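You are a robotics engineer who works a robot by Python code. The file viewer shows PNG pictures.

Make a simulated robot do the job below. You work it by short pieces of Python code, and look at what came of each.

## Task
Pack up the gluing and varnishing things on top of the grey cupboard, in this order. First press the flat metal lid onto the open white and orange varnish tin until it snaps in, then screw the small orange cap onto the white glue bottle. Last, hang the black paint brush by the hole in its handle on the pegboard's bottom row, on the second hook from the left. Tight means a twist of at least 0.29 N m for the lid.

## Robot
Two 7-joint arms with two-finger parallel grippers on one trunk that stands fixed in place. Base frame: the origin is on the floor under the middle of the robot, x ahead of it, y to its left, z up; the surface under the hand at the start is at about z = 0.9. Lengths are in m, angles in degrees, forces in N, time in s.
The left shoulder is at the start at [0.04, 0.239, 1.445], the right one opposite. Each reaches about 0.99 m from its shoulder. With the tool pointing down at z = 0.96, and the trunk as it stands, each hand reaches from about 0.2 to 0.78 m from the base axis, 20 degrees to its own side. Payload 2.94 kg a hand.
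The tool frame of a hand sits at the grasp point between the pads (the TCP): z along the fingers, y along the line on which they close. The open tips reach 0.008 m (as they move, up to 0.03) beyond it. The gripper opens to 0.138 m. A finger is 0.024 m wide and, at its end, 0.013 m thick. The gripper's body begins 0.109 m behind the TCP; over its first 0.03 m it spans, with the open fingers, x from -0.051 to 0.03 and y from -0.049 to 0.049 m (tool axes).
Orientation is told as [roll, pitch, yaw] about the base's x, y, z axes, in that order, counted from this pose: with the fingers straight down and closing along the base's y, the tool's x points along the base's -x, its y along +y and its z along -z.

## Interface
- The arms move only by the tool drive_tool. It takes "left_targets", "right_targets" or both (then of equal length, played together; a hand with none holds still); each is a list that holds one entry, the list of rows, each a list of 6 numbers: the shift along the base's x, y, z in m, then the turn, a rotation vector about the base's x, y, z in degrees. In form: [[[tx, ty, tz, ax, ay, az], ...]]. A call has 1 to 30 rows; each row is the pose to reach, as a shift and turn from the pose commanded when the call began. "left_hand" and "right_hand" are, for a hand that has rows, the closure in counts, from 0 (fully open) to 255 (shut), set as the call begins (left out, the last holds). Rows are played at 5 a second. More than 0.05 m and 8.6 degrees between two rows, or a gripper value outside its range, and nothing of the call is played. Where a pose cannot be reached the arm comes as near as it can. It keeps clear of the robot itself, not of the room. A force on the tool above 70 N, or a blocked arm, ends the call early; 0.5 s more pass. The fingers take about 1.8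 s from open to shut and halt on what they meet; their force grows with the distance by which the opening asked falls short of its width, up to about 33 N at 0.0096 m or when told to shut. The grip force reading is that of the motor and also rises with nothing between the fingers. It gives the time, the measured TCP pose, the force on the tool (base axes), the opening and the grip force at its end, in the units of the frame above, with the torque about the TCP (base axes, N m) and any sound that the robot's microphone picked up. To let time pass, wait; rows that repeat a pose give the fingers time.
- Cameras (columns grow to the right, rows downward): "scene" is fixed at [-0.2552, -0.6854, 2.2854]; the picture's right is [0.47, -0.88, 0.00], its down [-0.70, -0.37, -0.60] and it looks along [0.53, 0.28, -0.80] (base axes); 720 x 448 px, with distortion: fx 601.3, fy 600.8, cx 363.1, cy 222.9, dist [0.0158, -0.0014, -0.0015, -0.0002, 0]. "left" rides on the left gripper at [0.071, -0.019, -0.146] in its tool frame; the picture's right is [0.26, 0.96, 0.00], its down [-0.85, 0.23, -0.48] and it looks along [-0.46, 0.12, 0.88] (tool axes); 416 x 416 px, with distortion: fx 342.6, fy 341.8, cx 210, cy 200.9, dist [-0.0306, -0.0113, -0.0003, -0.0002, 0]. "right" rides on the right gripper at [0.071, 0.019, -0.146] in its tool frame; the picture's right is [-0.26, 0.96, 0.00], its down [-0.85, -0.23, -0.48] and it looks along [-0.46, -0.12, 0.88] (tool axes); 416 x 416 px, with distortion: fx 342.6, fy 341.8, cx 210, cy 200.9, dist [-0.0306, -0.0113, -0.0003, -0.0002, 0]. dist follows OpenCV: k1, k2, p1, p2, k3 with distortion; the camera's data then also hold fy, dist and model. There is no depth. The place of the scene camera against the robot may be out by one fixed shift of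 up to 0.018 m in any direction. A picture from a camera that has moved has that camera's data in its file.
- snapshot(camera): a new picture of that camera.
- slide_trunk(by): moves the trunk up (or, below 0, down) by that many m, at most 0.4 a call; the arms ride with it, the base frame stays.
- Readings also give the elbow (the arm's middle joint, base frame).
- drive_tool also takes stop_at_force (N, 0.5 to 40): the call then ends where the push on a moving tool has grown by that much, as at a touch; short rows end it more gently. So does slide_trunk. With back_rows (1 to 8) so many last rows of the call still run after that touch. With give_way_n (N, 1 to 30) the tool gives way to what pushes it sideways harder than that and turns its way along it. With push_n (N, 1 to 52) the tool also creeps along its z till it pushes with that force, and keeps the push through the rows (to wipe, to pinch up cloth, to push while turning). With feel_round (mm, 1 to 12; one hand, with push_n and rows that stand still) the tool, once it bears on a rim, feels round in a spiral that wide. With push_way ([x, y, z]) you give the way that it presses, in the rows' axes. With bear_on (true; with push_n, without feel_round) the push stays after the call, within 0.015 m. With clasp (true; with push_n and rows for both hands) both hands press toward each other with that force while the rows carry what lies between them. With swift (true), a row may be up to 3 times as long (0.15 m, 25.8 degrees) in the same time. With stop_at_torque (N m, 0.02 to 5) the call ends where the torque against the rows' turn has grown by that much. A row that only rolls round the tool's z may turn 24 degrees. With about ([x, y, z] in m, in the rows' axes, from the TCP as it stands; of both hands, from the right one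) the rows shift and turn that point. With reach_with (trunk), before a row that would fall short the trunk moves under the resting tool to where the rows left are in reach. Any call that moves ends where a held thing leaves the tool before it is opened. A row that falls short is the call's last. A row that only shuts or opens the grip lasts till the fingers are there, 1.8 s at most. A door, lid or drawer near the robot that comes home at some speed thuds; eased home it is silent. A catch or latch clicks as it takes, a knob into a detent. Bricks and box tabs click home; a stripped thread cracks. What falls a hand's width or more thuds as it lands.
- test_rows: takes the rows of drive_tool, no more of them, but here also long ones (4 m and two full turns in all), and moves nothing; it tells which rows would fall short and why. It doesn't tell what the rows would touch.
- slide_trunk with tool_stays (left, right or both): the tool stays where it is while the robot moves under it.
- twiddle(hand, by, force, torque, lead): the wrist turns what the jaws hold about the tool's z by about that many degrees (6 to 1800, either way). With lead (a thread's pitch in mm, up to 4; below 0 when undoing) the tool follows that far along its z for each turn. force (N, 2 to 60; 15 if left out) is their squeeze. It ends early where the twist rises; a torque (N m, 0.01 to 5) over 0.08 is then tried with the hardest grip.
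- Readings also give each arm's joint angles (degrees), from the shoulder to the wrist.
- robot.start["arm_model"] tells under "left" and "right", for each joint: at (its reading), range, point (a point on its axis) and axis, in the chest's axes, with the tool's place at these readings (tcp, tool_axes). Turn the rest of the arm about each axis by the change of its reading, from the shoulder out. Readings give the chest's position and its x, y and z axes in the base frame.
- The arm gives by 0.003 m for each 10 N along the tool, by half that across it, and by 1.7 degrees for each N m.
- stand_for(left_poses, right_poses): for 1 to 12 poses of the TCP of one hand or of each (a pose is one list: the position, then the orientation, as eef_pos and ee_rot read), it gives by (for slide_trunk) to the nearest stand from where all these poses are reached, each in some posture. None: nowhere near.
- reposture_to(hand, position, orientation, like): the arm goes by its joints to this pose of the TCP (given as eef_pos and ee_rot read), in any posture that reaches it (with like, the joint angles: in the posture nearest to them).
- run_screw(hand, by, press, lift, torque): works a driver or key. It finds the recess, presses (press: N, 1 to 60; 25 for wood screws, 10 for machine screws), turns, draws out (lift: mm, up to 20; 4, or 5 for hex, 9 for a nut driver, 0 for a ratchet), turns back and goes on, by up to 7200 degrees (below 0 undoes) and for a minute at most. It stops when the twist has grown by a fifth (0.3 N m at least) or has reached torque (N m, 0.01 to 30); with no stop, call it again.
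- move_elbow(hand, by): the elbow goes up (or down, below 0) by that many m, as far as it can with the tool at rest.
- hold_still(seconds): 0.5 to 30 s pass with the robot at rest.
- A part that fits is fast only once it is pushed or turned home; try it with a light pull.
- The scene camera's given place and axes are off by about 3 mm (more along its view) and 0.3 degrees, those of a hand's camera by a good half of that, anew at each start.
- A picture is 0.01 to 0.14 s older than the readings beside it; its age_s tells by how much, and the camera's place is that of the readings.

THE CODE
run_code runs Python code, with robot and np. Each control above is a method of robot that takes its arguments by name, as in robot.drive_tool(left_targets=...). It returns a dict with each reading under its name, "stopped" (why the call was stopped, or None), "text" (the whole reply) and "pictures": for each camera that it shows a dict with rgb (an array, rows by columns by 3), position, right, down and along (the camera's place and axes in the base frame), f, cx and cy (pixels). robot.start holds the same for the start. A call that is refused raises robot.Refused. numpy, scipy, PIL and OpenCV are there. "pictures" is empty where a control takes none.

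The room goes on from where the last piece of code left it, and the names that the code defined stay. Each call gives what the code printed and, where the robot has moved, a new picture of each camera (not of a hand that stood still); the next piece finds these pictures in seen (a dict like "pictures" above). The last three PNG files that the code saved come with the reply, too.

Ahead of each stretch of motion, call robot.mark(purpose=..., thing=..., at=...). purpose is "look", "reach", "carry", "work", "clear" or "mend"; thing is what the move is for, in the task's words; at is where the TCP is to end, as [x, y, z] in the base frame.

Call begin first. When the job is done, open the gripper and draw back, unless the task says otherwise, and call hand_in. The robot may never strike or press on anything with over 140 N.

Request:
begin()

```text
The code runs in /workdir/runs/start0.
time: 0.0
left_eef_pos: [0.431, -0.034, 1.5863]
left_ee_rot: [0.0, 0.0, 0.0]
left_wrist_force: [-0.5, 0.9, 0.7]
left_moment: [-0.02, -0.02, 0.02]
left_grip_width: 0.1383
left_finger_force: 0.1
left_joint angles: [126.0, 35.5, -70.8, 62.5, -58.0, 115.1, -116.1]
left_elbow: [0.3299, 0.2552, 1.682]
right_eef_pos: [0.4176, -0.5696, 1.5975]
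right_ee_rot: [0.0, 0.0, -0.1]
right_wrist_force: [0.7, 0.3, 0.2]
right_moment: [0.02, 0.0, 0.01]
right_grip_width: 0.1383
right_finger_force: 0.0
right_joint angles: [128.4, 27.7, 83.9, 74.1, 53.6, 115.2, 90.8]
right_elbow: [0.3232, -0.2643, 1.689]
trunk travel left (down, up): [-0.583, 0.151]
chest position: [0.0028, 0.0004, 1.4117]
chest axes: [[1.0, -0.0002, -0.006], [0.0002, 1.0, 0.0002], [0.006, -0.0002, 1.0]]
at 0 s; pictures: scene, right, left
```

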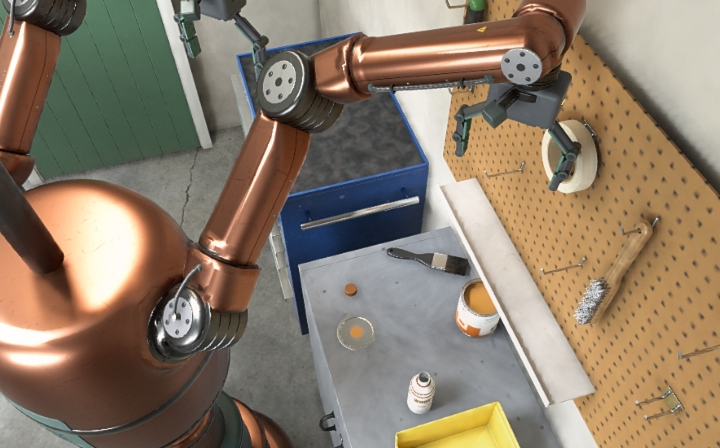

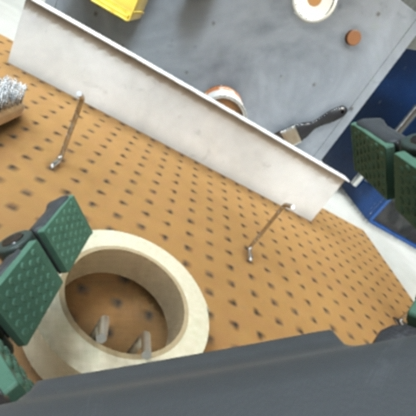

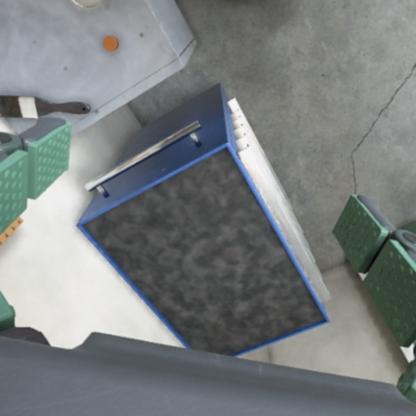

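```python
import cv2, json
from PIL import Image
S=robot.start
print(S.keys())
for k,v in S['pictures'].items():
    print(k,{a:(b if a!='rgb' else b.shape) for a,b in v.items()})
print(json.dumps(S['arm_model'],default=str))
def save(img,name,scale=1,box=None):
    if box: img=img[box[1]:box[3],box[0]:box[2]]
    Image.fromarray(cv2.resize(np.ascontiguousarray(img),None,fx=scale,fy=scale,interpolation=cv2.INTER_CUBIC)).save(name)
P0=S['pictures']
save(P0['scene']['rgb'],'a.png',2)
save(P0['scene']['rgb'],'b.png',4,(290,200,620,448))
save(P0['right']['rgb'],'c.png',3)
```

```text
dict_keys(['stopped', 'text', 'time', 'left_eef_pos', 'left_ee_rot', 'left_wrist_force', 'left_moment', 'left_grip_width', 'left_finger_force', 'left_joint angles', 'left_elbow', 'right_eef_pos', 'right_ee_rot', 'right_wrist_force', 'right_moment', 'right_grip_width', 'right_finger_force', 'right_joint angles', 'right_elbow', 'trunk travel left (down, up)', 'chest position', 'chest axes', 'pictures', 'arm_model'])
scene {'position': array([-0.2552, -0.6854,  2.2854]), 'right': array([ 0.4677, -0.8839,  0.    ]), 'down': array([-0.7047, -0.3728, -0.6037]), 'along': array([ 0.5336,  0.2823, -0.7972]), 'f': 601.3, 'cx': 363.1, 'cy': 222.9, 'fy': 600.8, 'dist': array([ 0.0158, -0.0014, -0.0015, -0.0002,  0.    ]), 'model': 'radial', 'age_s': 0.105, 'rgb': (448, 720, 3)}
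right {'position': array([ 0.347 , -0.5517,  1.7438]), 'right': array([2.620e-01, 9.651e-01, 7.000e-04]), 'down': array([ 0.8491, -0.2308,  0.4751]), 'along': array([ 0.4587, -0.1239, -0.88  ]), 'f': 342.6, 'cx': 210.0, 'cy': 200.9, 'fy': 341.8, 'dist': array([-0.0306, -0.0113, -0.0003, -0.0002,  0.    ]), 'model': 'radial', 'age_s': 0.121, 'rgb': (416, 416, 3)}
left {'position': array([ 0.3595, -0.0539,  1.7325]), 'right': array([-0.2637,  0.9647, -0.0036]), 'down': array([0.8483, 0.2337, 0.4751]), 'along': array([ 0.4591,  0.1222, -0.8799]), 'f': 342.6, 'cx': 210.0, 'cy': 200.9, 'fy': 341.8, 'dist': array([-0.0306, -0.0113, -0.0003, -0.0002,  0.    ]), 'model': 'radial', 'age_s': 0.1, 'rgb': (416, 416, 3)}
{"left": {"at": [125.97, 35.52, -70.83, 62.53, -58.0, 115.05, -116.08], "range": [[-66.0, 170.0], [-23.0, 147.0], [-147.0, 147.0], [2.0, 144.0], [-164.0, 164.0], [-115.0, 115.0], [-172.0, 172.0]], "point": [[0.0196, 0.1753, 0.0001], [0.0373, 0.239, 0.0332], [0.1235, 0.2542, 0.1035], [0.3263, 0.2586, 0.2725], [0.3911, 0.1869, 0.335], [0.4255, -0.0329, 0.435], [0.4258, -0.033, 0.38]], "axis": [[0.0001, -0.9554, -0.2953], [-0.5876, -0.239, 0.7731], [-0.7681, -0.1359, -0.6258], [0.6386, -0.0899, -0.7643], [-0.3965, 0.8128, -0.4269], [0.8977, 0.4405, 0.005], [-0.0061, 0.0013, 1.0]], "slides": [false, false, false, false, false, false, false], "tcp": [0.4271, -0.0332, 0.178], "tool_axes": [[-1.0, -0.001, -0.0061], [-0.001, 1.0, -0.0013], [0.0061, -0.0013, -1.0]]}, "right": {"at": [128.43, 27.72, 83.88, 74.11, 53.56, 115.16, 90.8], "range": [[-66.0, 170.0], [-23.0, 147.0], [-147.0, 147.0], [2.0, 144.0], [-164.0, 164.0], [-115.0, 115.0], [-172.0, 172.0]], "point": [[0.0196, -0.1746, 0.0002], [0.0367, -0.2381, 0.0341], [0.1232, -0.2374, 0.1057], [0.3184, -0.2657, 0.2812], [0.3448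, -0.3574, 0.3454], [0.4126, -0.5691, 0.4458], [0.4129, -0.5691, 0.3908]], "axis": [[-0.0001, -0.9553, 0.2958], [0.6217, -0.2317, -0.7482], [0.77, 0.0061, 0.638], [0.6029, -0.3341, -0.7245], [0.01, -0.9049, 0.4256], [0.9999, 0.0138, 0.0059], [0.0059, -0.0003, -1.0]], "slides": [false, false, false, false, false, false, false], "tcp": [0.4141, -0.5692, 0.1888], "tool_axes": [[-1.0, 0.0001, -0.0059], [0.0002, 1.0, -0.0003], [0.0059, -0.0003, -1.0]]}}
at 0 s; pictures: a.png, b.png, c.png
```

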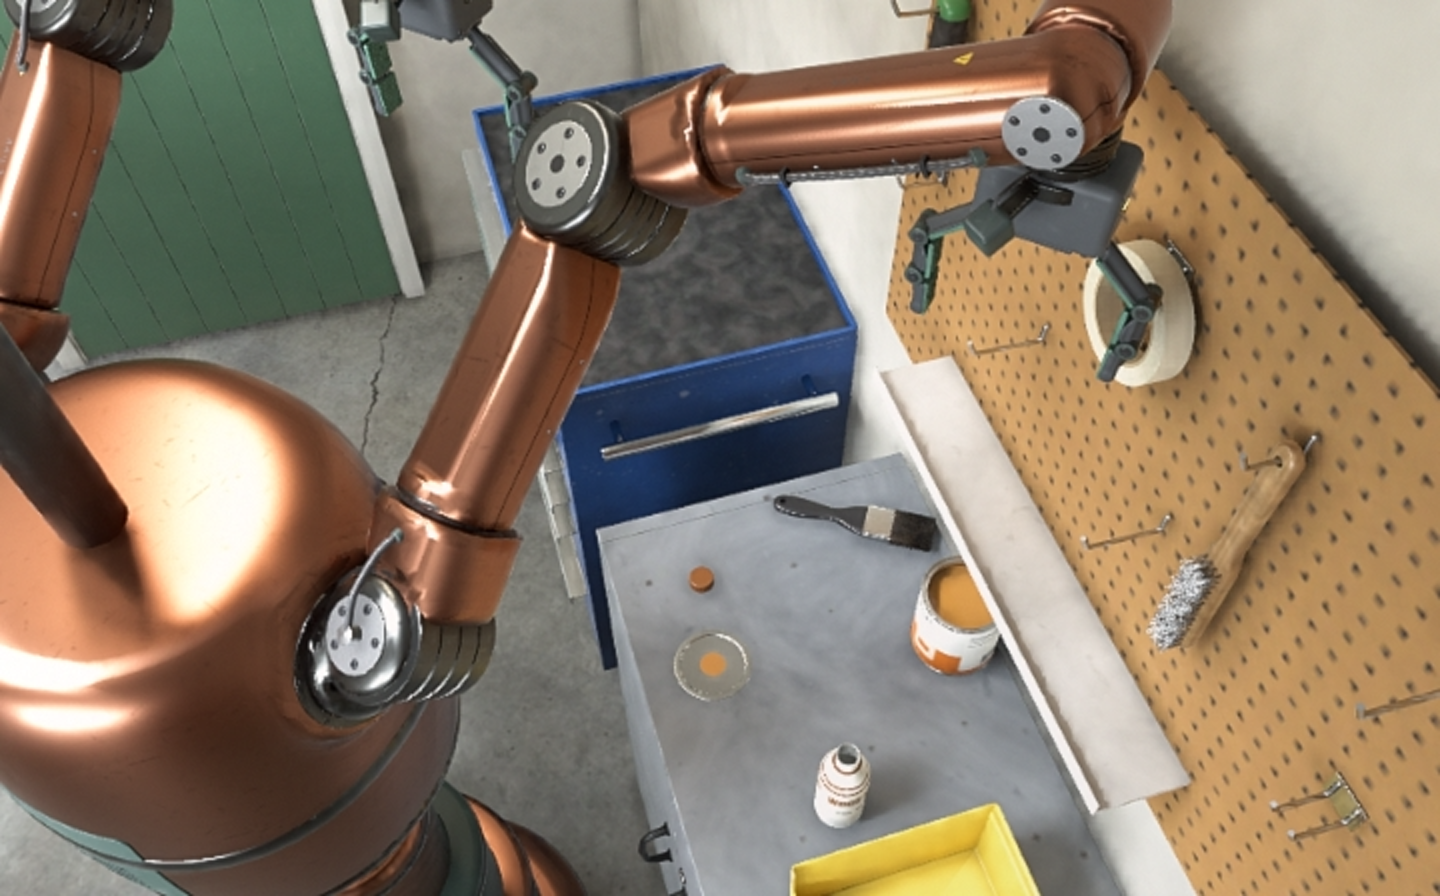

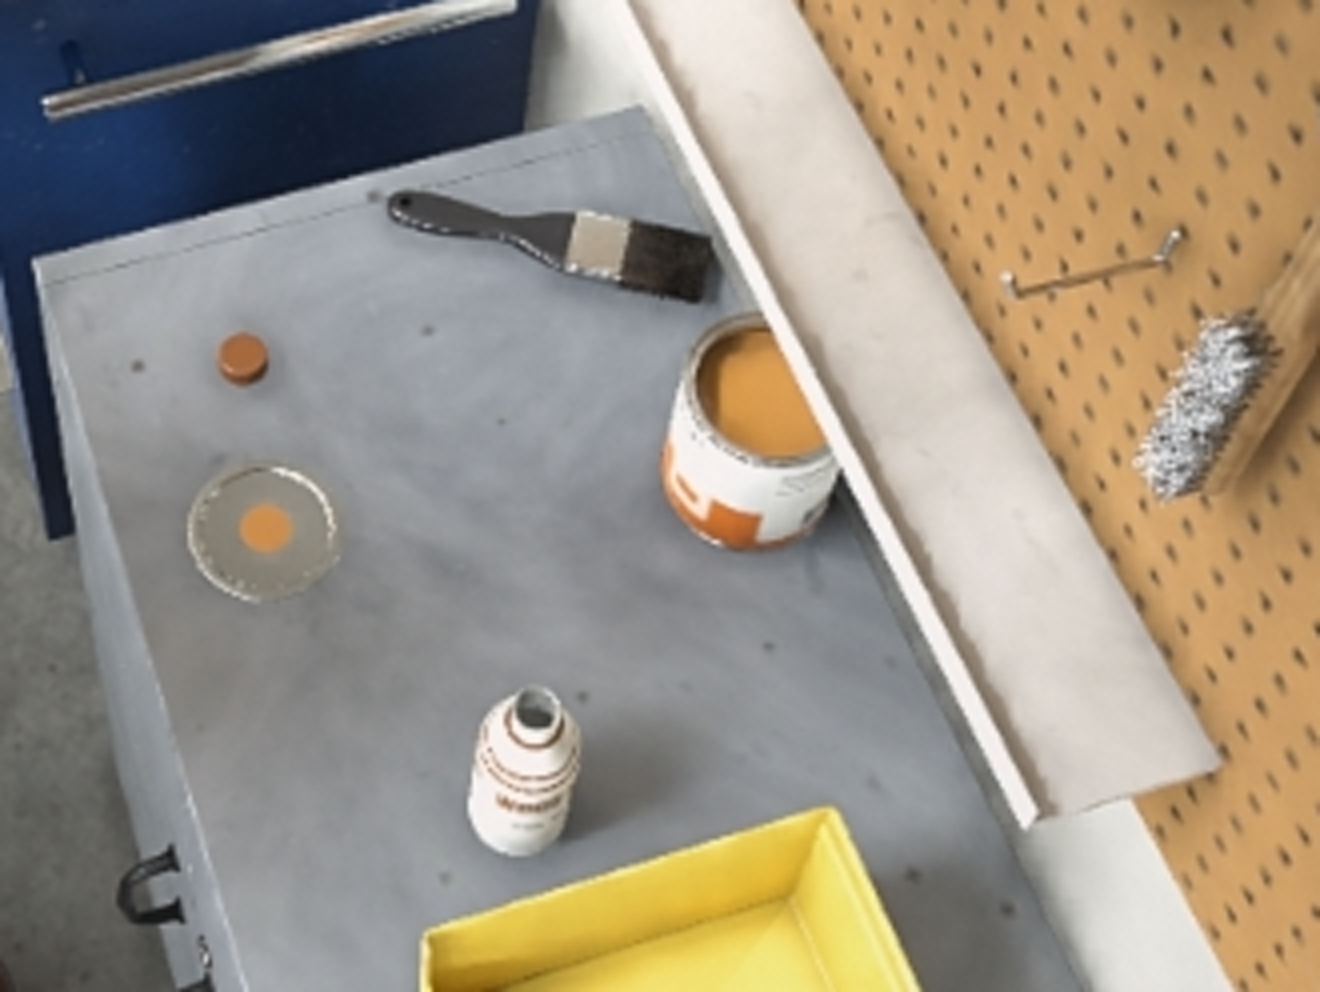

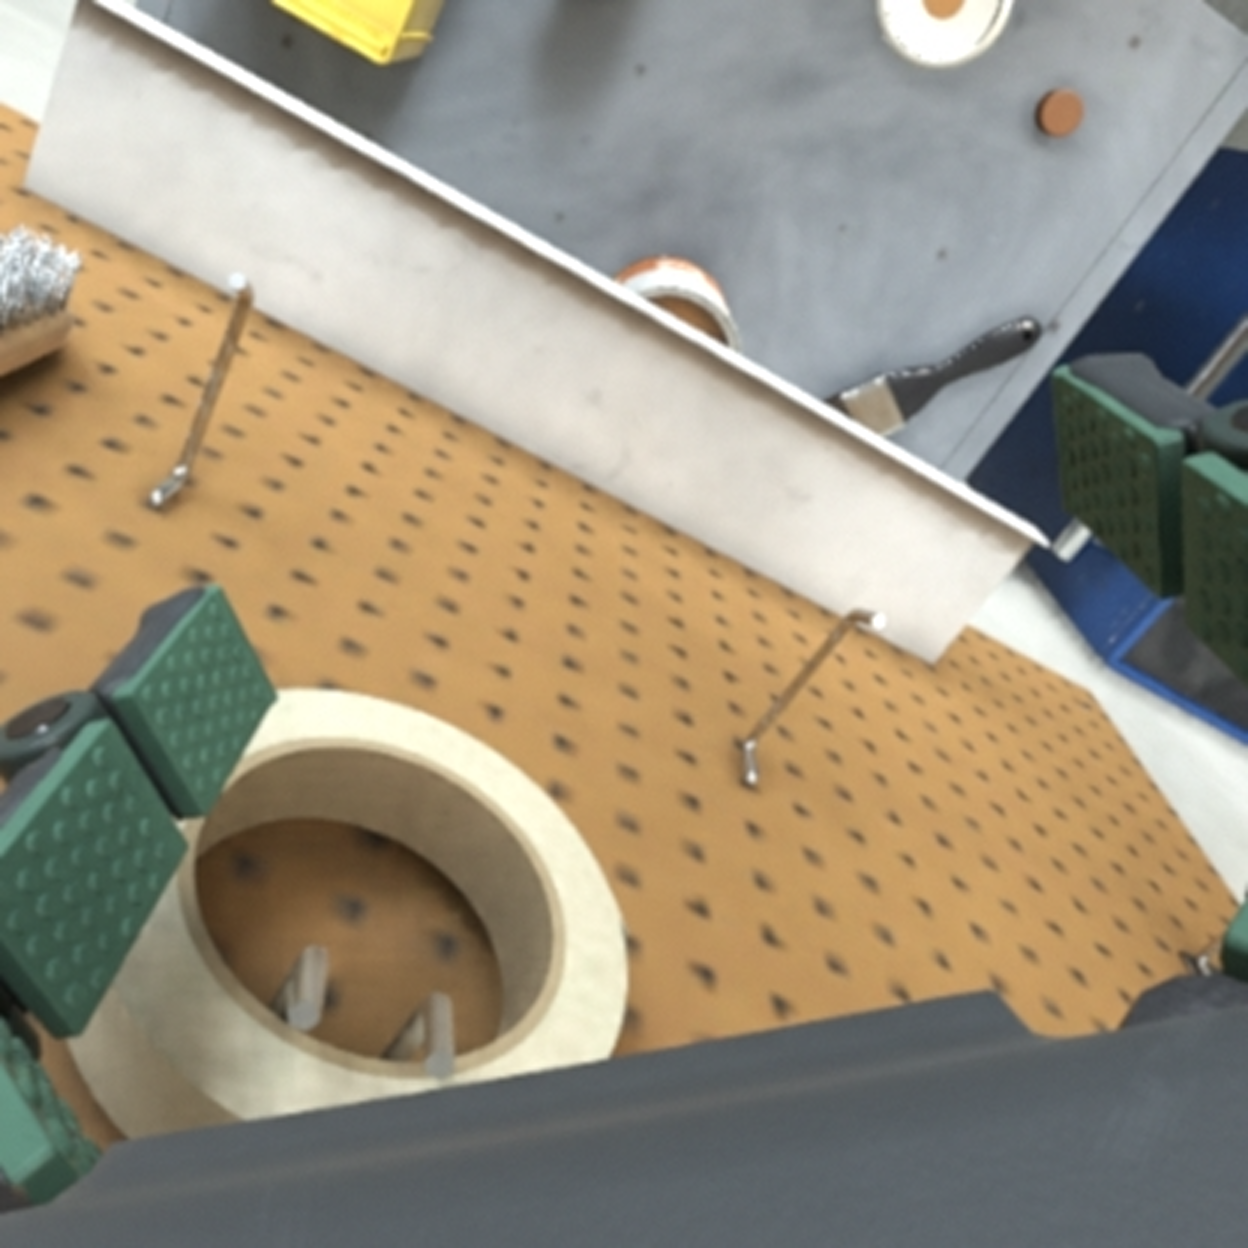

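```python
from scipy.spatial.transform import Rotation as Rot
np.set_printoptions(precision=4,suppress=True,linewidth=150)
def K(c): return np.array([[c['f'],0,c['cx']],[0,c.get('fy',c['f']),c['cy']],[0,0,1.]])
def Rc(c): 
    M=np.array([c['right'],c['down'],c['along']]); u,s,vt=np.linalg.svd(M); return u@vt
def ray(c,uv):
    n=cv2.undistortPoints(np.array([[uv]],float),K(c),np.array(c['dist'],float))[0,0]
    d=Rc(c).T@np.array([n[0],n[1],1.]); return np.array(c['position'],float),d/np.linalg.norm(d)
def onz(c,uv,z):
    o,d=ray(c,uv); return o+d*(z-o[2])/d[2]
def proj(c,P):
    P=np.atleast_2d(P); X=(Rc(c)@(P-c['position']).T).T
    return cv2.projectPoints(X.astype(float),np.zeros(3),np.zeros(3),K(c),np.array(c['dist'],float))[0][:,0]
def tri(*obs):
    A=np.zeros((3,3));b=np.zeros(3);rs=[]
    for c,uv in obs:
        o,d=ray(c,uv);M=np.eye(3)-np.outer(d,d);A+=M;b+=M@o;rs.append((o,M))
    p=np.linalg.solve(A,b); return p,[round(float(np.linalg.norm(M@(p-o))),4) for o,M in rs]
def avg(cam,n=6):
    ps=[robot.snapshot(camera=cam)['pictures'][cam] for i in range(n)]
    c=dict(ps[-1]); c['rgb']=np.mean([p['rgb'].astype(float) for p in ps],0).round().astype(np.uint8); return c
sc,rc,lc=P0['scene'],P0['right'],P0['left']
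def up(p,s,o=(0,0)): return ((p[0]+.5)/s-.5+o[0],(p[1]+.5)/s-.5+o[1])
B=lambda *p: up(p,4,(290,200)); A_=lambda *p: up(p,2); C_=lambda *p: up(p,3)
print('cap',tri((sc,B(243,354)),(rc,C_(1061,114)),(lc,(110.5,43.5))))
print('cap rl',tri((rc,C_(1061,114)),(lc,(110.5,43.5))))
print('spot',tri((sc,B(138,366)),(rc,C_(1134,42)),(lc,(141,35))))
print('corner',tri((sc,B(33,260)),(lc,(196,40))))
print('brush hole',tri((sc,B(405,203)),(rc,C_(1027,335)),(lc,(84,108))))
print('shelf back left',tri((sc,A_(950,357)),(rc,C_(935,663))))
print('shelf back right',tri((sc,A_(1191,783)),(rc,C_(24,188))))
print('shelf front left',tri((sc,A_(879,371)),(rc,C_(1050,543))))
print('hook1 tip',tri((sc,A_(970,344)),(rc,C_(877,621))))
print('hook1 base',tri((sc,A_(1042,340)),(rc,C_(748,747))))
print('hook2 tip',tri((sc,A_(1084,540)),(rc,C_(237,282))))
print('hook2 base',tri((sc,A_(1163,530)),(rc,C_(183,472))))
print('bin corner',tri((sc,B(835,808)),(rc,C_(385,63))))
print('lid',tri((sc,B(266,528)),(rc,C_(943,-3))))
sc1=avg('scene',8)
save(sc1['rgb'],'a.png',5,(430,100,720,448))
save(lc['rgb'],'b.png',5,(0,0,220,150))
save(sc1['rgb'],'c.png',8,(400,0,560,130))
```

```text
cap (array([ 0.4665, -0.2579,  0.8988]), [0.0085, 0.0086, 0.0006])
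cap rl (array([ 0.4653, -0.2543,  0.9141]), [0.0002, 0.0002])
spot (array([ 0.4319, -0.1966,  0.8876]), [0.0087, 0.0087, 0.0015])
corner (array([ 0.4287, -0.0945,  0.9236]), [0.0279, 0.0279])
brush hole (array([ 0.6266, -0.2998,  0.9009]), [0.0089, 0.0091, 0.0007])
shelf back left (array([ 0.7398, -0.4606,  1.1725]), [0.0088, 0.0088])
shelf back right (array([ 0.3237, -0.8651,  1.1971]), [0.004, 0.004])
shelf front left (array([ 0.6271, -0.4065,  1.2413]), [0.0125, 0.0125])
hook1 tip (array([ 0.5593, -0.5179,  1.4007]), [0.0071, 0.0071])
hook1 base (array([ 0.6466, -0.5771,  1.3472]), [0.004, 0.004])
hook2 tip (array([ 0.3778, -0.6912,  1.4151]), [0.0045, 0.0045])
hook2 base (array([ 0.4381, -0.7504,  1.3898]), [0.0045, 0.0045])
bin corner (array([ 0.3111, -0.7146,  0.9897]), [0.0073, 0.0073])
lid (array([ 0.3681, -0.3276,  0.8779]), [0.008, 0.008])
at 0 s; pictures: a.png, b.png, c.png
```

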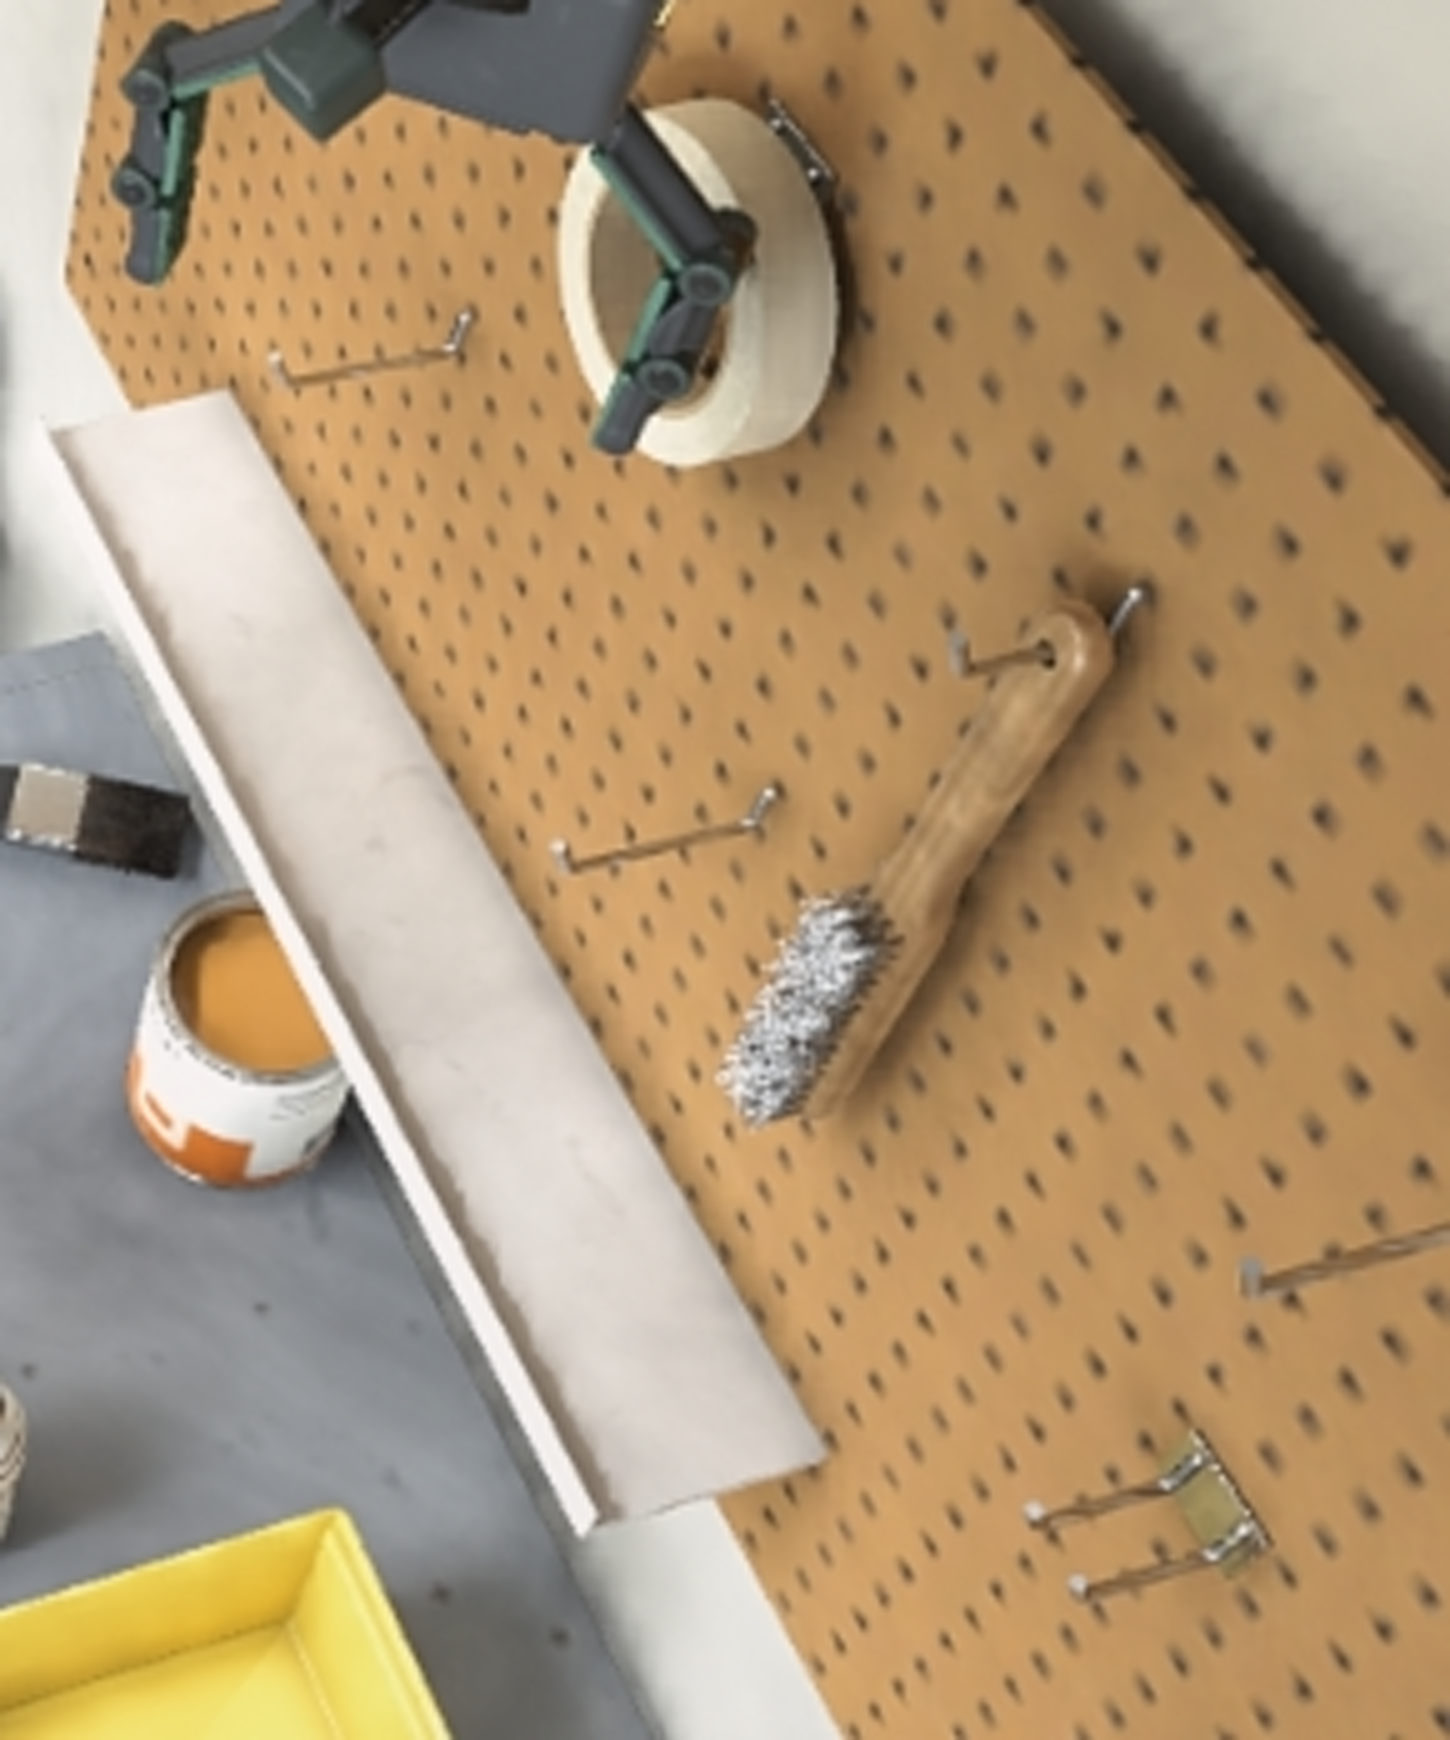

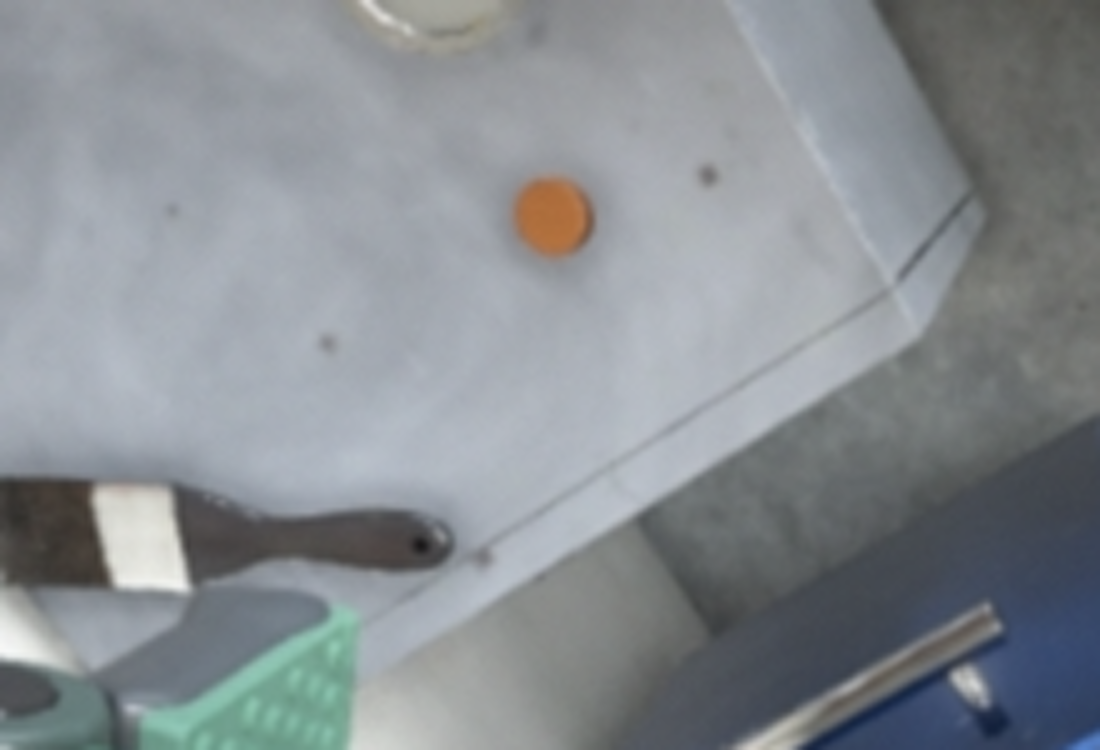

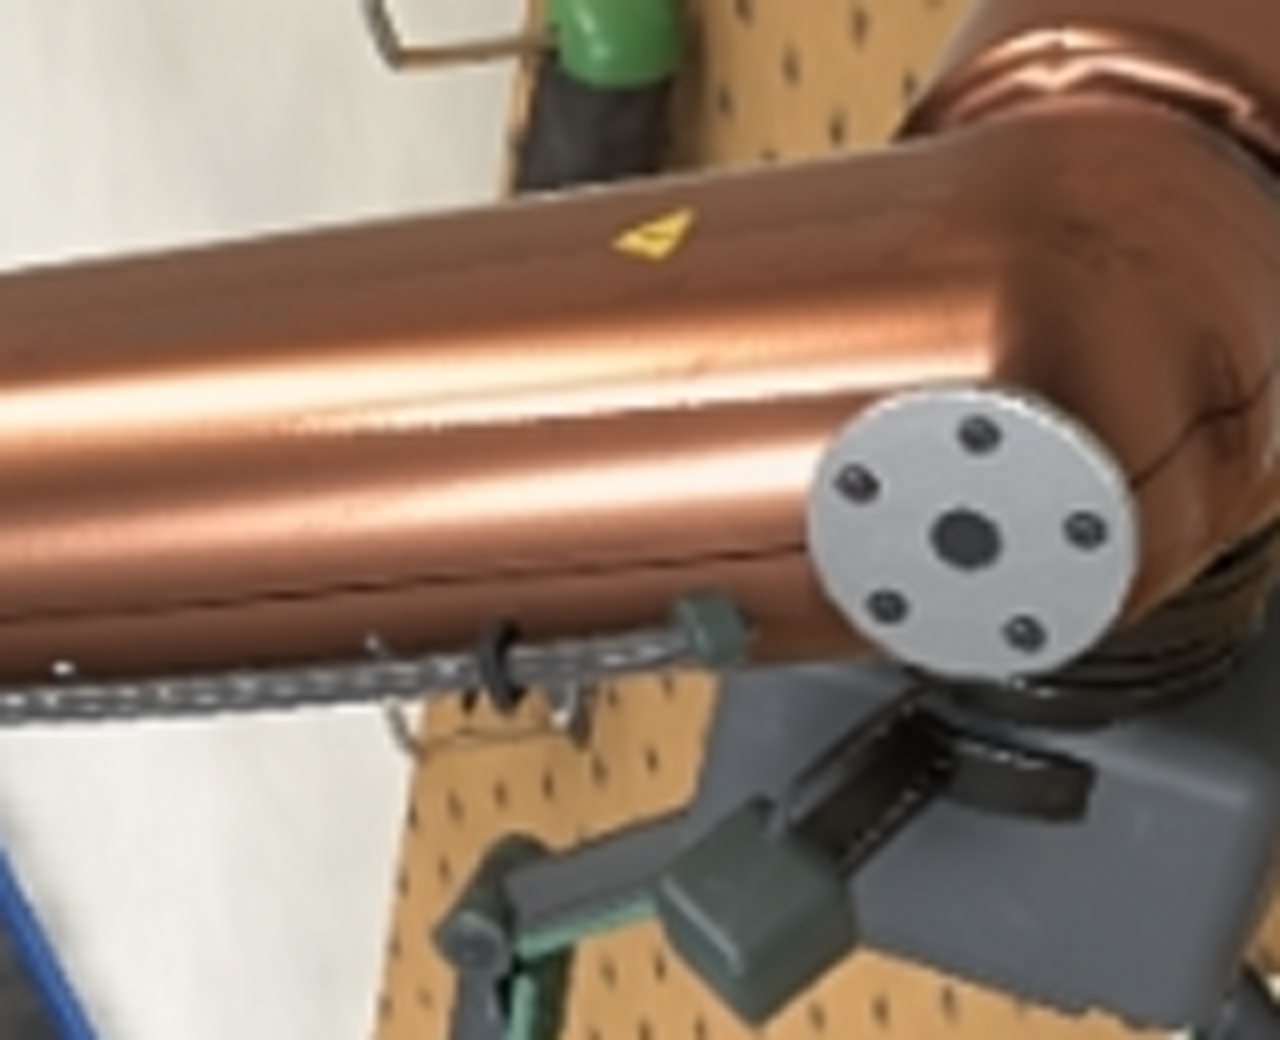

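```python
rc1=avg('right',8); lc1=avg('left',8)
def dark(c,uv,r=3):
    g=c['rgb'].astype(float).mean(2); u,v=uv
    for it in range(3):
        x0,y0=int(round(u)),int(round(v))
        p=g[y0-r:y0+r+1,x0-r:x0+r+1]; bg=np.median(np.r_[p[0],p[-1],p[:,0],p[:,-1]])
        w=np.clip(bg-p-0.25*(bg-p.min()),0,None); yy,xx=np.mgrid[y0-r:y0+r+1,x0-r:x0+r+1]
        u,v=(w*xx).sum()/w.sum(),(w*yy).sum()/w.sum()
    return (u,v)
L_=lambda *p: up(p,5); D_=lambda *p: up(p,5,(430,100))
pts={
's1':dict(s=dark(sc1,B(138,366)),r=dark(rc1,C_(1134,42)),l=dark(lc1,L_(708,175))),
's2':dict(s=dark(sc1,B(428,330)),r=dark(rc1,C_(942,254)),l=dark(lc1,L_(327,343))),
's3':dict(s=dark(sc1,B(474,422)),r=dark(rc1,C_(843,228)),l=dark(lc1,L_(171,210))),
's4':dict(s=dark(sc1,B(769,647)),r=dark(rc1,C_(560,216))),
's5':dict(s=dark(sc1,B(583,695),2),r=dark(rc1,C_(640,69))),
's6':dict(s=dark(sc1,B(912,876)),r=dark(rc1,C_(287,41))),
's7':dict(s=B(373,196),r=C_(1052,326),l=L_(483,556)),
's8':dict(s=B(33,260),l=L_(921,336)),
'hole':dict(s=B(405,203),r=C_(1027,335),l=L_(421,544)),
'cap':dict(s=B(243,354),r=C_(1061,114),l=L_(551,216)),
'shl':dict(s=D_(230,390),r=C_(935,663)),
'shr':dict(s=D_(827,1457),r=C_(24,188)),
'h1t':dict(s=D_(276,361),r=C_(877,621)),
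'h1b':dict(s=D_(453,349),r=C_(748,747)),
'h1u':dict(s=D_(467,317),r=C_(751,779)),
'h2t':dict(s=D_(560,850),r=C_(237,282)),
'h2b':dict(s=D_(754,821),r=C_(183,472)),
'h2u':dict(s=D_(772,793),r=C_(157,499)),
}
from scipy.optimize import least_squares
def adj(c,t,r):
    d=dict(c); R=Rot.from_rotvec(r).as_matrix(); d['position']=np.array(c['position'])+t
    for k in('right','down','along'): d[k]=R@np.array(c[k])
    return d
cams=dict(s=sc1,r=rc1,l=lc1); names=list(pts)
X0=np.array([tri(*[(cams[k],uv) for k,uv in pts[n].items()])[0] for n in names])
def res(x):
    cc={k:adj(cams[k],x[6*i:6*i+3],x[6*i+3:6*i+6]) for i,k in enumerate('srl')}
    X=x[19:].reshape(-1,3); r=[]
    for n,p in zip(names,X):
        for k,uv in pts[n].items(): r+=list((proj(cc[k],p)[0]-uv)/0.4)
        if n[0]=='s' and n[1].isdigit(): r.append((p[2]-x[18])/0.0003)
    r+=list(x[0:3]/0.011)+list(x[3:6]/np.radians(.25))
    for i in(1,2): r+=list(x[6*i:6*i+3]/0.0015)+list(x[6*i+3:6*i+6]/np.radians(.15))
    return np.array(r)
sol=least_squares(res,np.r_[np.zeros(18),0.9,X0.ravel()],x_scale=0.01)
x=sol.x; print(sol.cost,'table z',x[18])
for i in range(3): print(x[6*i:6*i+3],np.degrees(x[6*i+3:6*i+6]))
for n,p in zip(names,x[19:].reshape(-1,3)): print(n,p)
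SCt,SCr=x[:3].copy(),x[3:6].copy()
scc=adj(sc1,SCt,SCr); ZT=x[18]
print(np.sqrt(np.diag(np.linalg.inv(sol.jac.T@sol.jac)))[:19])
for n,p in dict(back_left=B(645,105),front=B(245,990),back_r=B(1085,990)).items(): print(n,onz(scc,p,ZT))
save(sc1['rgb'],'a.png',12,(325,275,395,360))
save(sc1['rgb'],'b.png',12,(440,265,520,350))
save(sc1['rgb'],'c.png',14,(390,360,460,430))
```

```text
1370.977023345055 table z 0.9540932864144513
[-0.0397  0.0418  0.004 ] [ 0.2083 -1.7919 -1.3389]
[ 0.0021  0.0002 -0.0037] [ 1.3414 -0.0329  0.847 ]
[-0.0013 -0.001   0.0036] [-0.2573  0.0058 -0.3783]
s1 [ 0.424  -0.1912  0.954 ]
s2 [ 0.5331 -0.3421  0.954 ]
s3 [ 0.491  -0.4086  0.9536]
s4 [ 0.4318 -0.6154  0.9536]
s5 [ 0.3523 -0.5316  0.9536]
s6 [ 0.2968 -0.7478  0.9556]
s7 [ 0.6099 -0.2647  0.9542]
s8 [ 0.4636 -0.089   0.9542]
hole [ 0.6064 -0.2894  0.9694]
cap [ 0.4564 -0.2499  0.9631]
shl [ 0.6406 -0.4642  1.3161]
shr [ 0.3287 -0.8405  1.1995]
h1t [ 0.5191 -0.5087  1.4639]
h1b [ 0.5631 -0.5589  1.4547]
h1u [ 0.5634 -0.5601  1.4718]
h2t [ 0.3768 -0.6683  1.4323]
h2b [ 0.4334 -0.7225  1.4097]
h2u [ 0.4346 -0.7248  1.4281]
[0.0056 0.0033 0.0045 0.0023 0.0028 0.0023 0.0014 0.0015 0.0014 0.002  0.002  0.0021 0.0014 0.0015 0.0014 0.0024 0.0021 0.0023 0.0052]
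back_left [ 0.7768 -0.404   0.9541]
front [ 0.0963 -0.4349  0.9541]
back_r [ 0.3043 -0.8463  0.9541]
at 0 s; pictures: a.png, b.png, c.png
```

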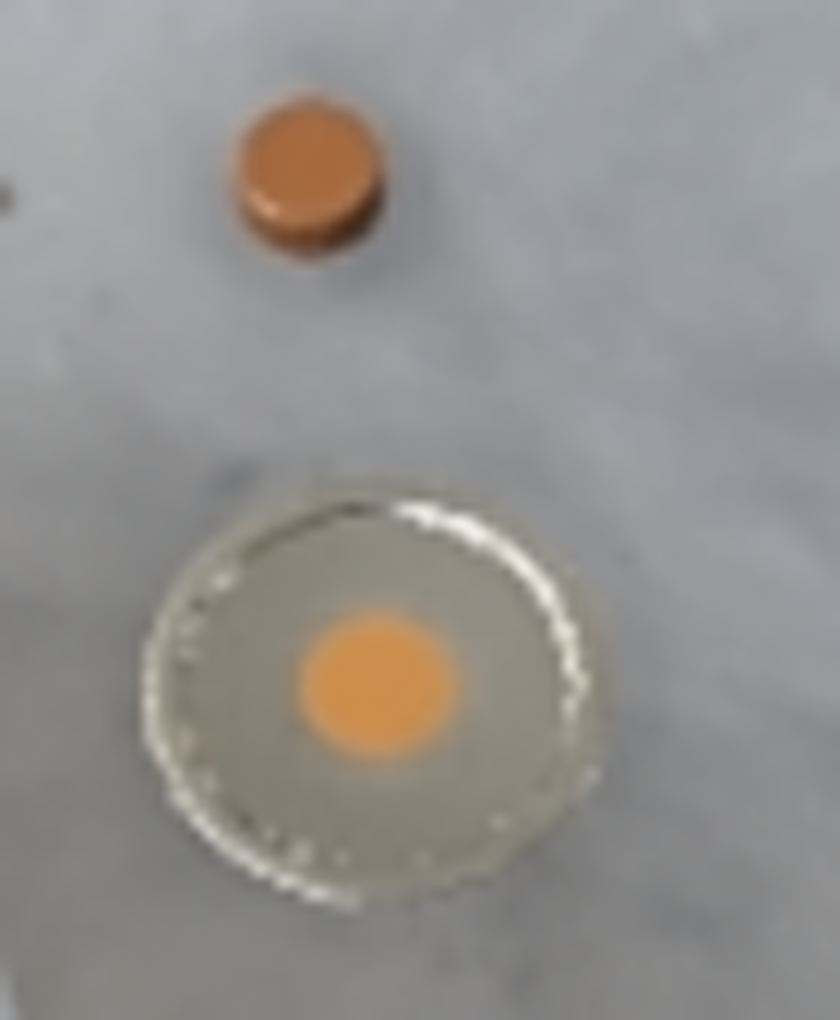

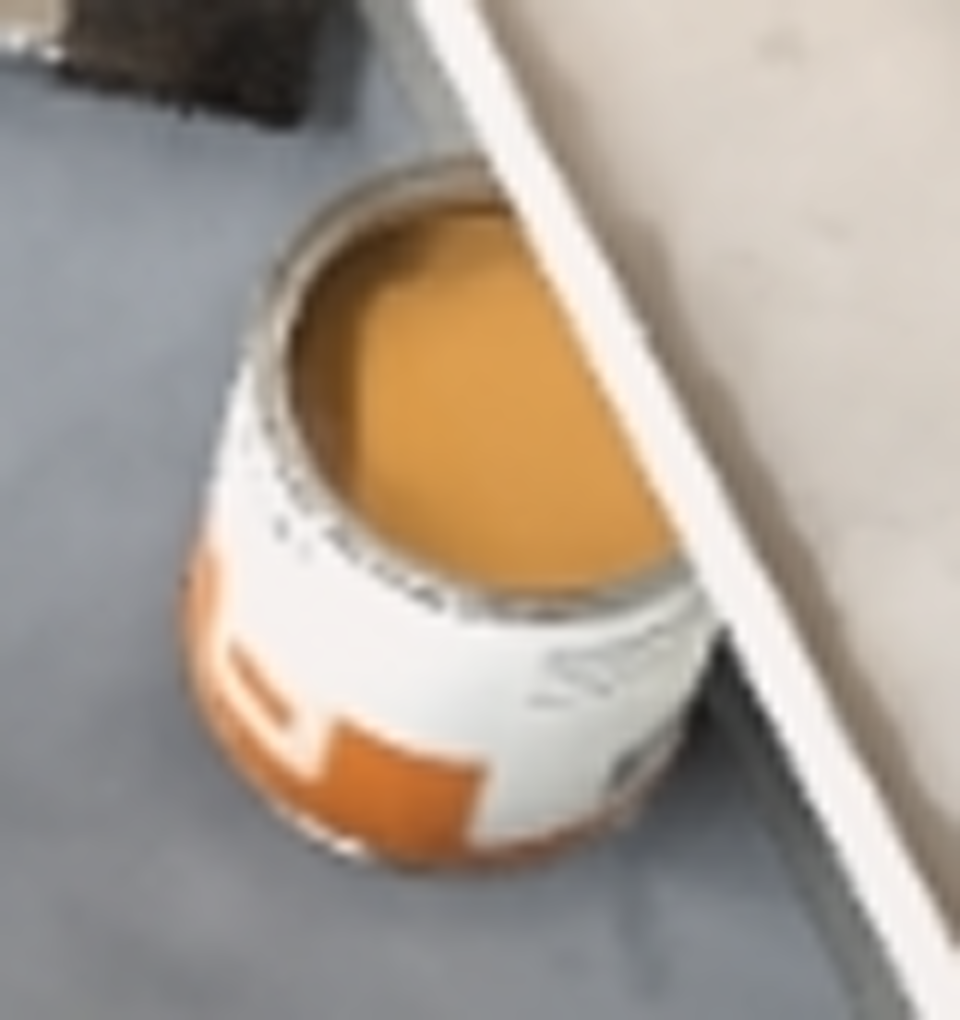

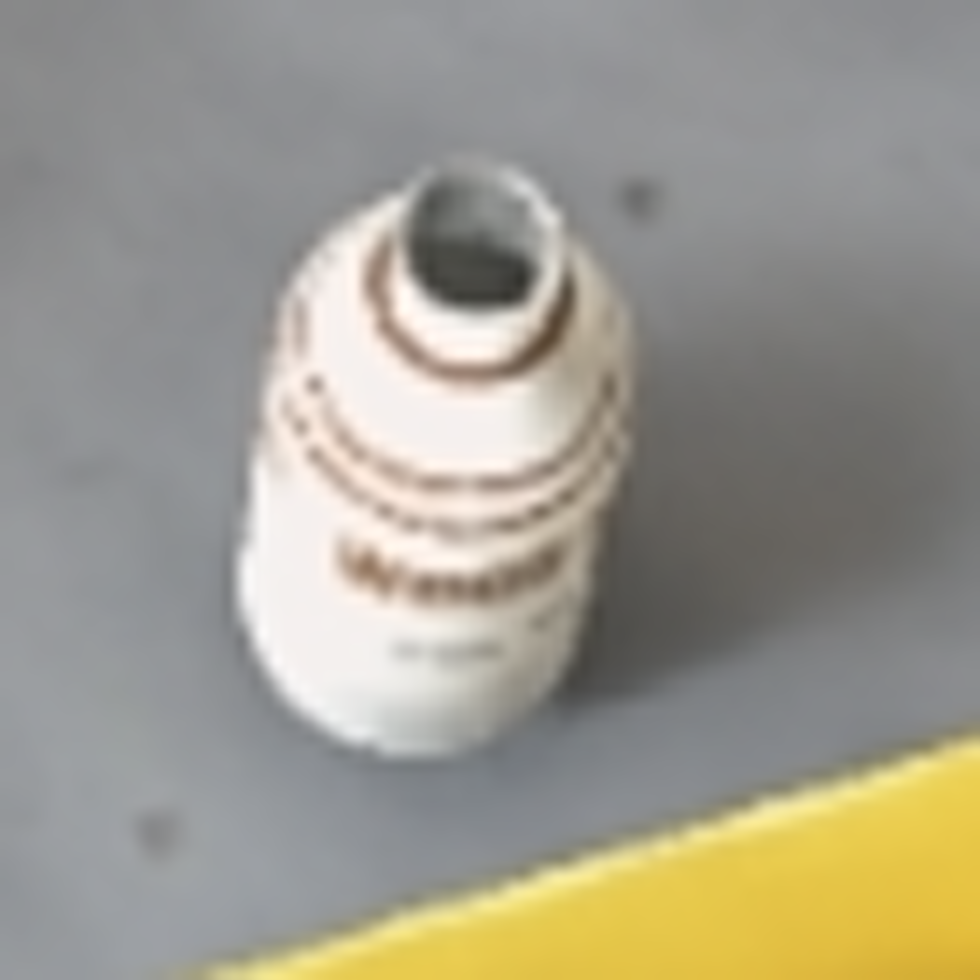

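```python
sol=least_squares(res,np.r_[np.zeros(18),0.9,X0.ravel()],x_scale=0.01,loss='soft_l1')
sol=least_squares(res,sol.x,x_scale=0.01,loss='cauchy',f_scale=2)
x=sol.x; print(sol.cost,'table z',x[18])
for i in range(3): print(x[6*i:6*i+3],np.degrees(x[6*i+3:6*i+6]))
cc={k:adj(cams[k],x[6*i:6*i+3],x[6*i+3:6*i+6]) for i,k in enumerate('srl')}
for n,p in zip(names,x[19:].reshape(-1,3)): print(n,p,[(k,(proj(cc[k],p)[0]-uv).round(1)) for k,uv in pts[n].items()])
print(rc1['position'],rc['position'],rc1['along'],rc['along'])
save(rc1['rgb'],'a.png',3)
```

```text
40.781808685732855 table z 0.9006138194779746
[ 0.0051  0.0135 -0.0047] [ 0.0691 -0.2446  0.1224]
[ 0.     -0.0004  0.0001] [-0.0089  0.0568 -0.0657]
[-0.0001  0.0002  0.    ] [0.0373 0.0112 0.0293]
s1 [ 0.431  -0.1934  0.9006] [('s', array([-0., -0.])), ('r', array([-0.1,  0. ])), ('l', array([ 0.1, -0. ]))]
s2 [ 0.5462 -0.3512  0.9006] [('s', array([-0.1,  0.1])), ('r', array([-0. ,  0.1])), ('l', array([0., 0.]))]
s3 [ 0.5059 -0.4244  0.9006] [('s', array([ 6.8, -3.8])), ('r', array([-0., -0.])), ('l', array([ 0.1, -0.1]))]
s4 [ 0.4406 -0.6356  0.9006] [('s', array([-0.2, -0. ])), ('r', array([-0.2,  0.1]))]
s5 [ 0.3567 -0.5481  0.9006] [('s', array([-0.1,  0. ])), ('r', array([-0. ,  0.1]))]
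s6 [ 0.2697 -0.7892  0.9006] [('s', array([ 0.7, 36. ])), ('r', array([ 0.4, -0.3]))]
s7 [ 0.6266 -0.27    0.9006] [('s', array([0.1, 0.3])), ('r', array([0.2, 0. ])), ('l', array([-0.1,  0.1]))]
s8 [ 0.4716 -0.0874  0.9006] [('s', array([ 0.1, -0.4])), ('l', array([ 0.1, -0.3]))]
hole [ 0.6237 -0.2956  0.9147] [('s', array([-0., -0.])), ('r', array([-0., -0.])), ('l', array([-0.,  0.]))]
cap [ 0.4645 -0.2552  0.9146] [('s', array([-0. ,  0.1])), ('r', array([-0. , -0.2])), ('l', array([-0.1,  0.3]))]
shl [ 0.6993 -0.4635  1.2303] [('s', array([-0.7, -0.2])), ('r', array([-0.4,  0.1]))]
shr [ 0.322  -0.8473  1.2226] [('s', array([ 0., -0.])), ('r', array([ 0., -0.]))]
h1t [ 0.5364 -0.5156  1.4351] [('s', array([0.2, 0. ])), ('r', array([ 0.1, -0. ]))]
h1b [ 0.5877 -0.5708  1.4207] [('s', array([ 0.1, -0. ])), ('r', array([ 0. , -0.1]))]
h1u [ 0.5908 -0.5719  1.4364] [('s', array([ 0.1, -0.1])), ('r', array([ 0. , -0.1]))]
h2t [ 0.3731 -0.6786  1.4365] [('s', array([ 0.1, -0. ])), ('r', array([ 0., -0.]))]
h2b [ 0.4276 -0.7315  1.4181] [('s', array([-1.4,  0.2])), ('r', array([-0.1,  0.2]))]
h2u [ 0.4294 -0.7344  1.4354] [('s', array([-0.1,  0. ])), ('r', array([-0.,  0.]))]
[ 0.347  -0.5517  1.7438] [ 0.347  -0.5517  1.7438] [ 0.4587 -0.1239 -0.88  ] [ 0.4587 -0.1239 -0.88  ]
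at 0 s; pictures: a.png
```

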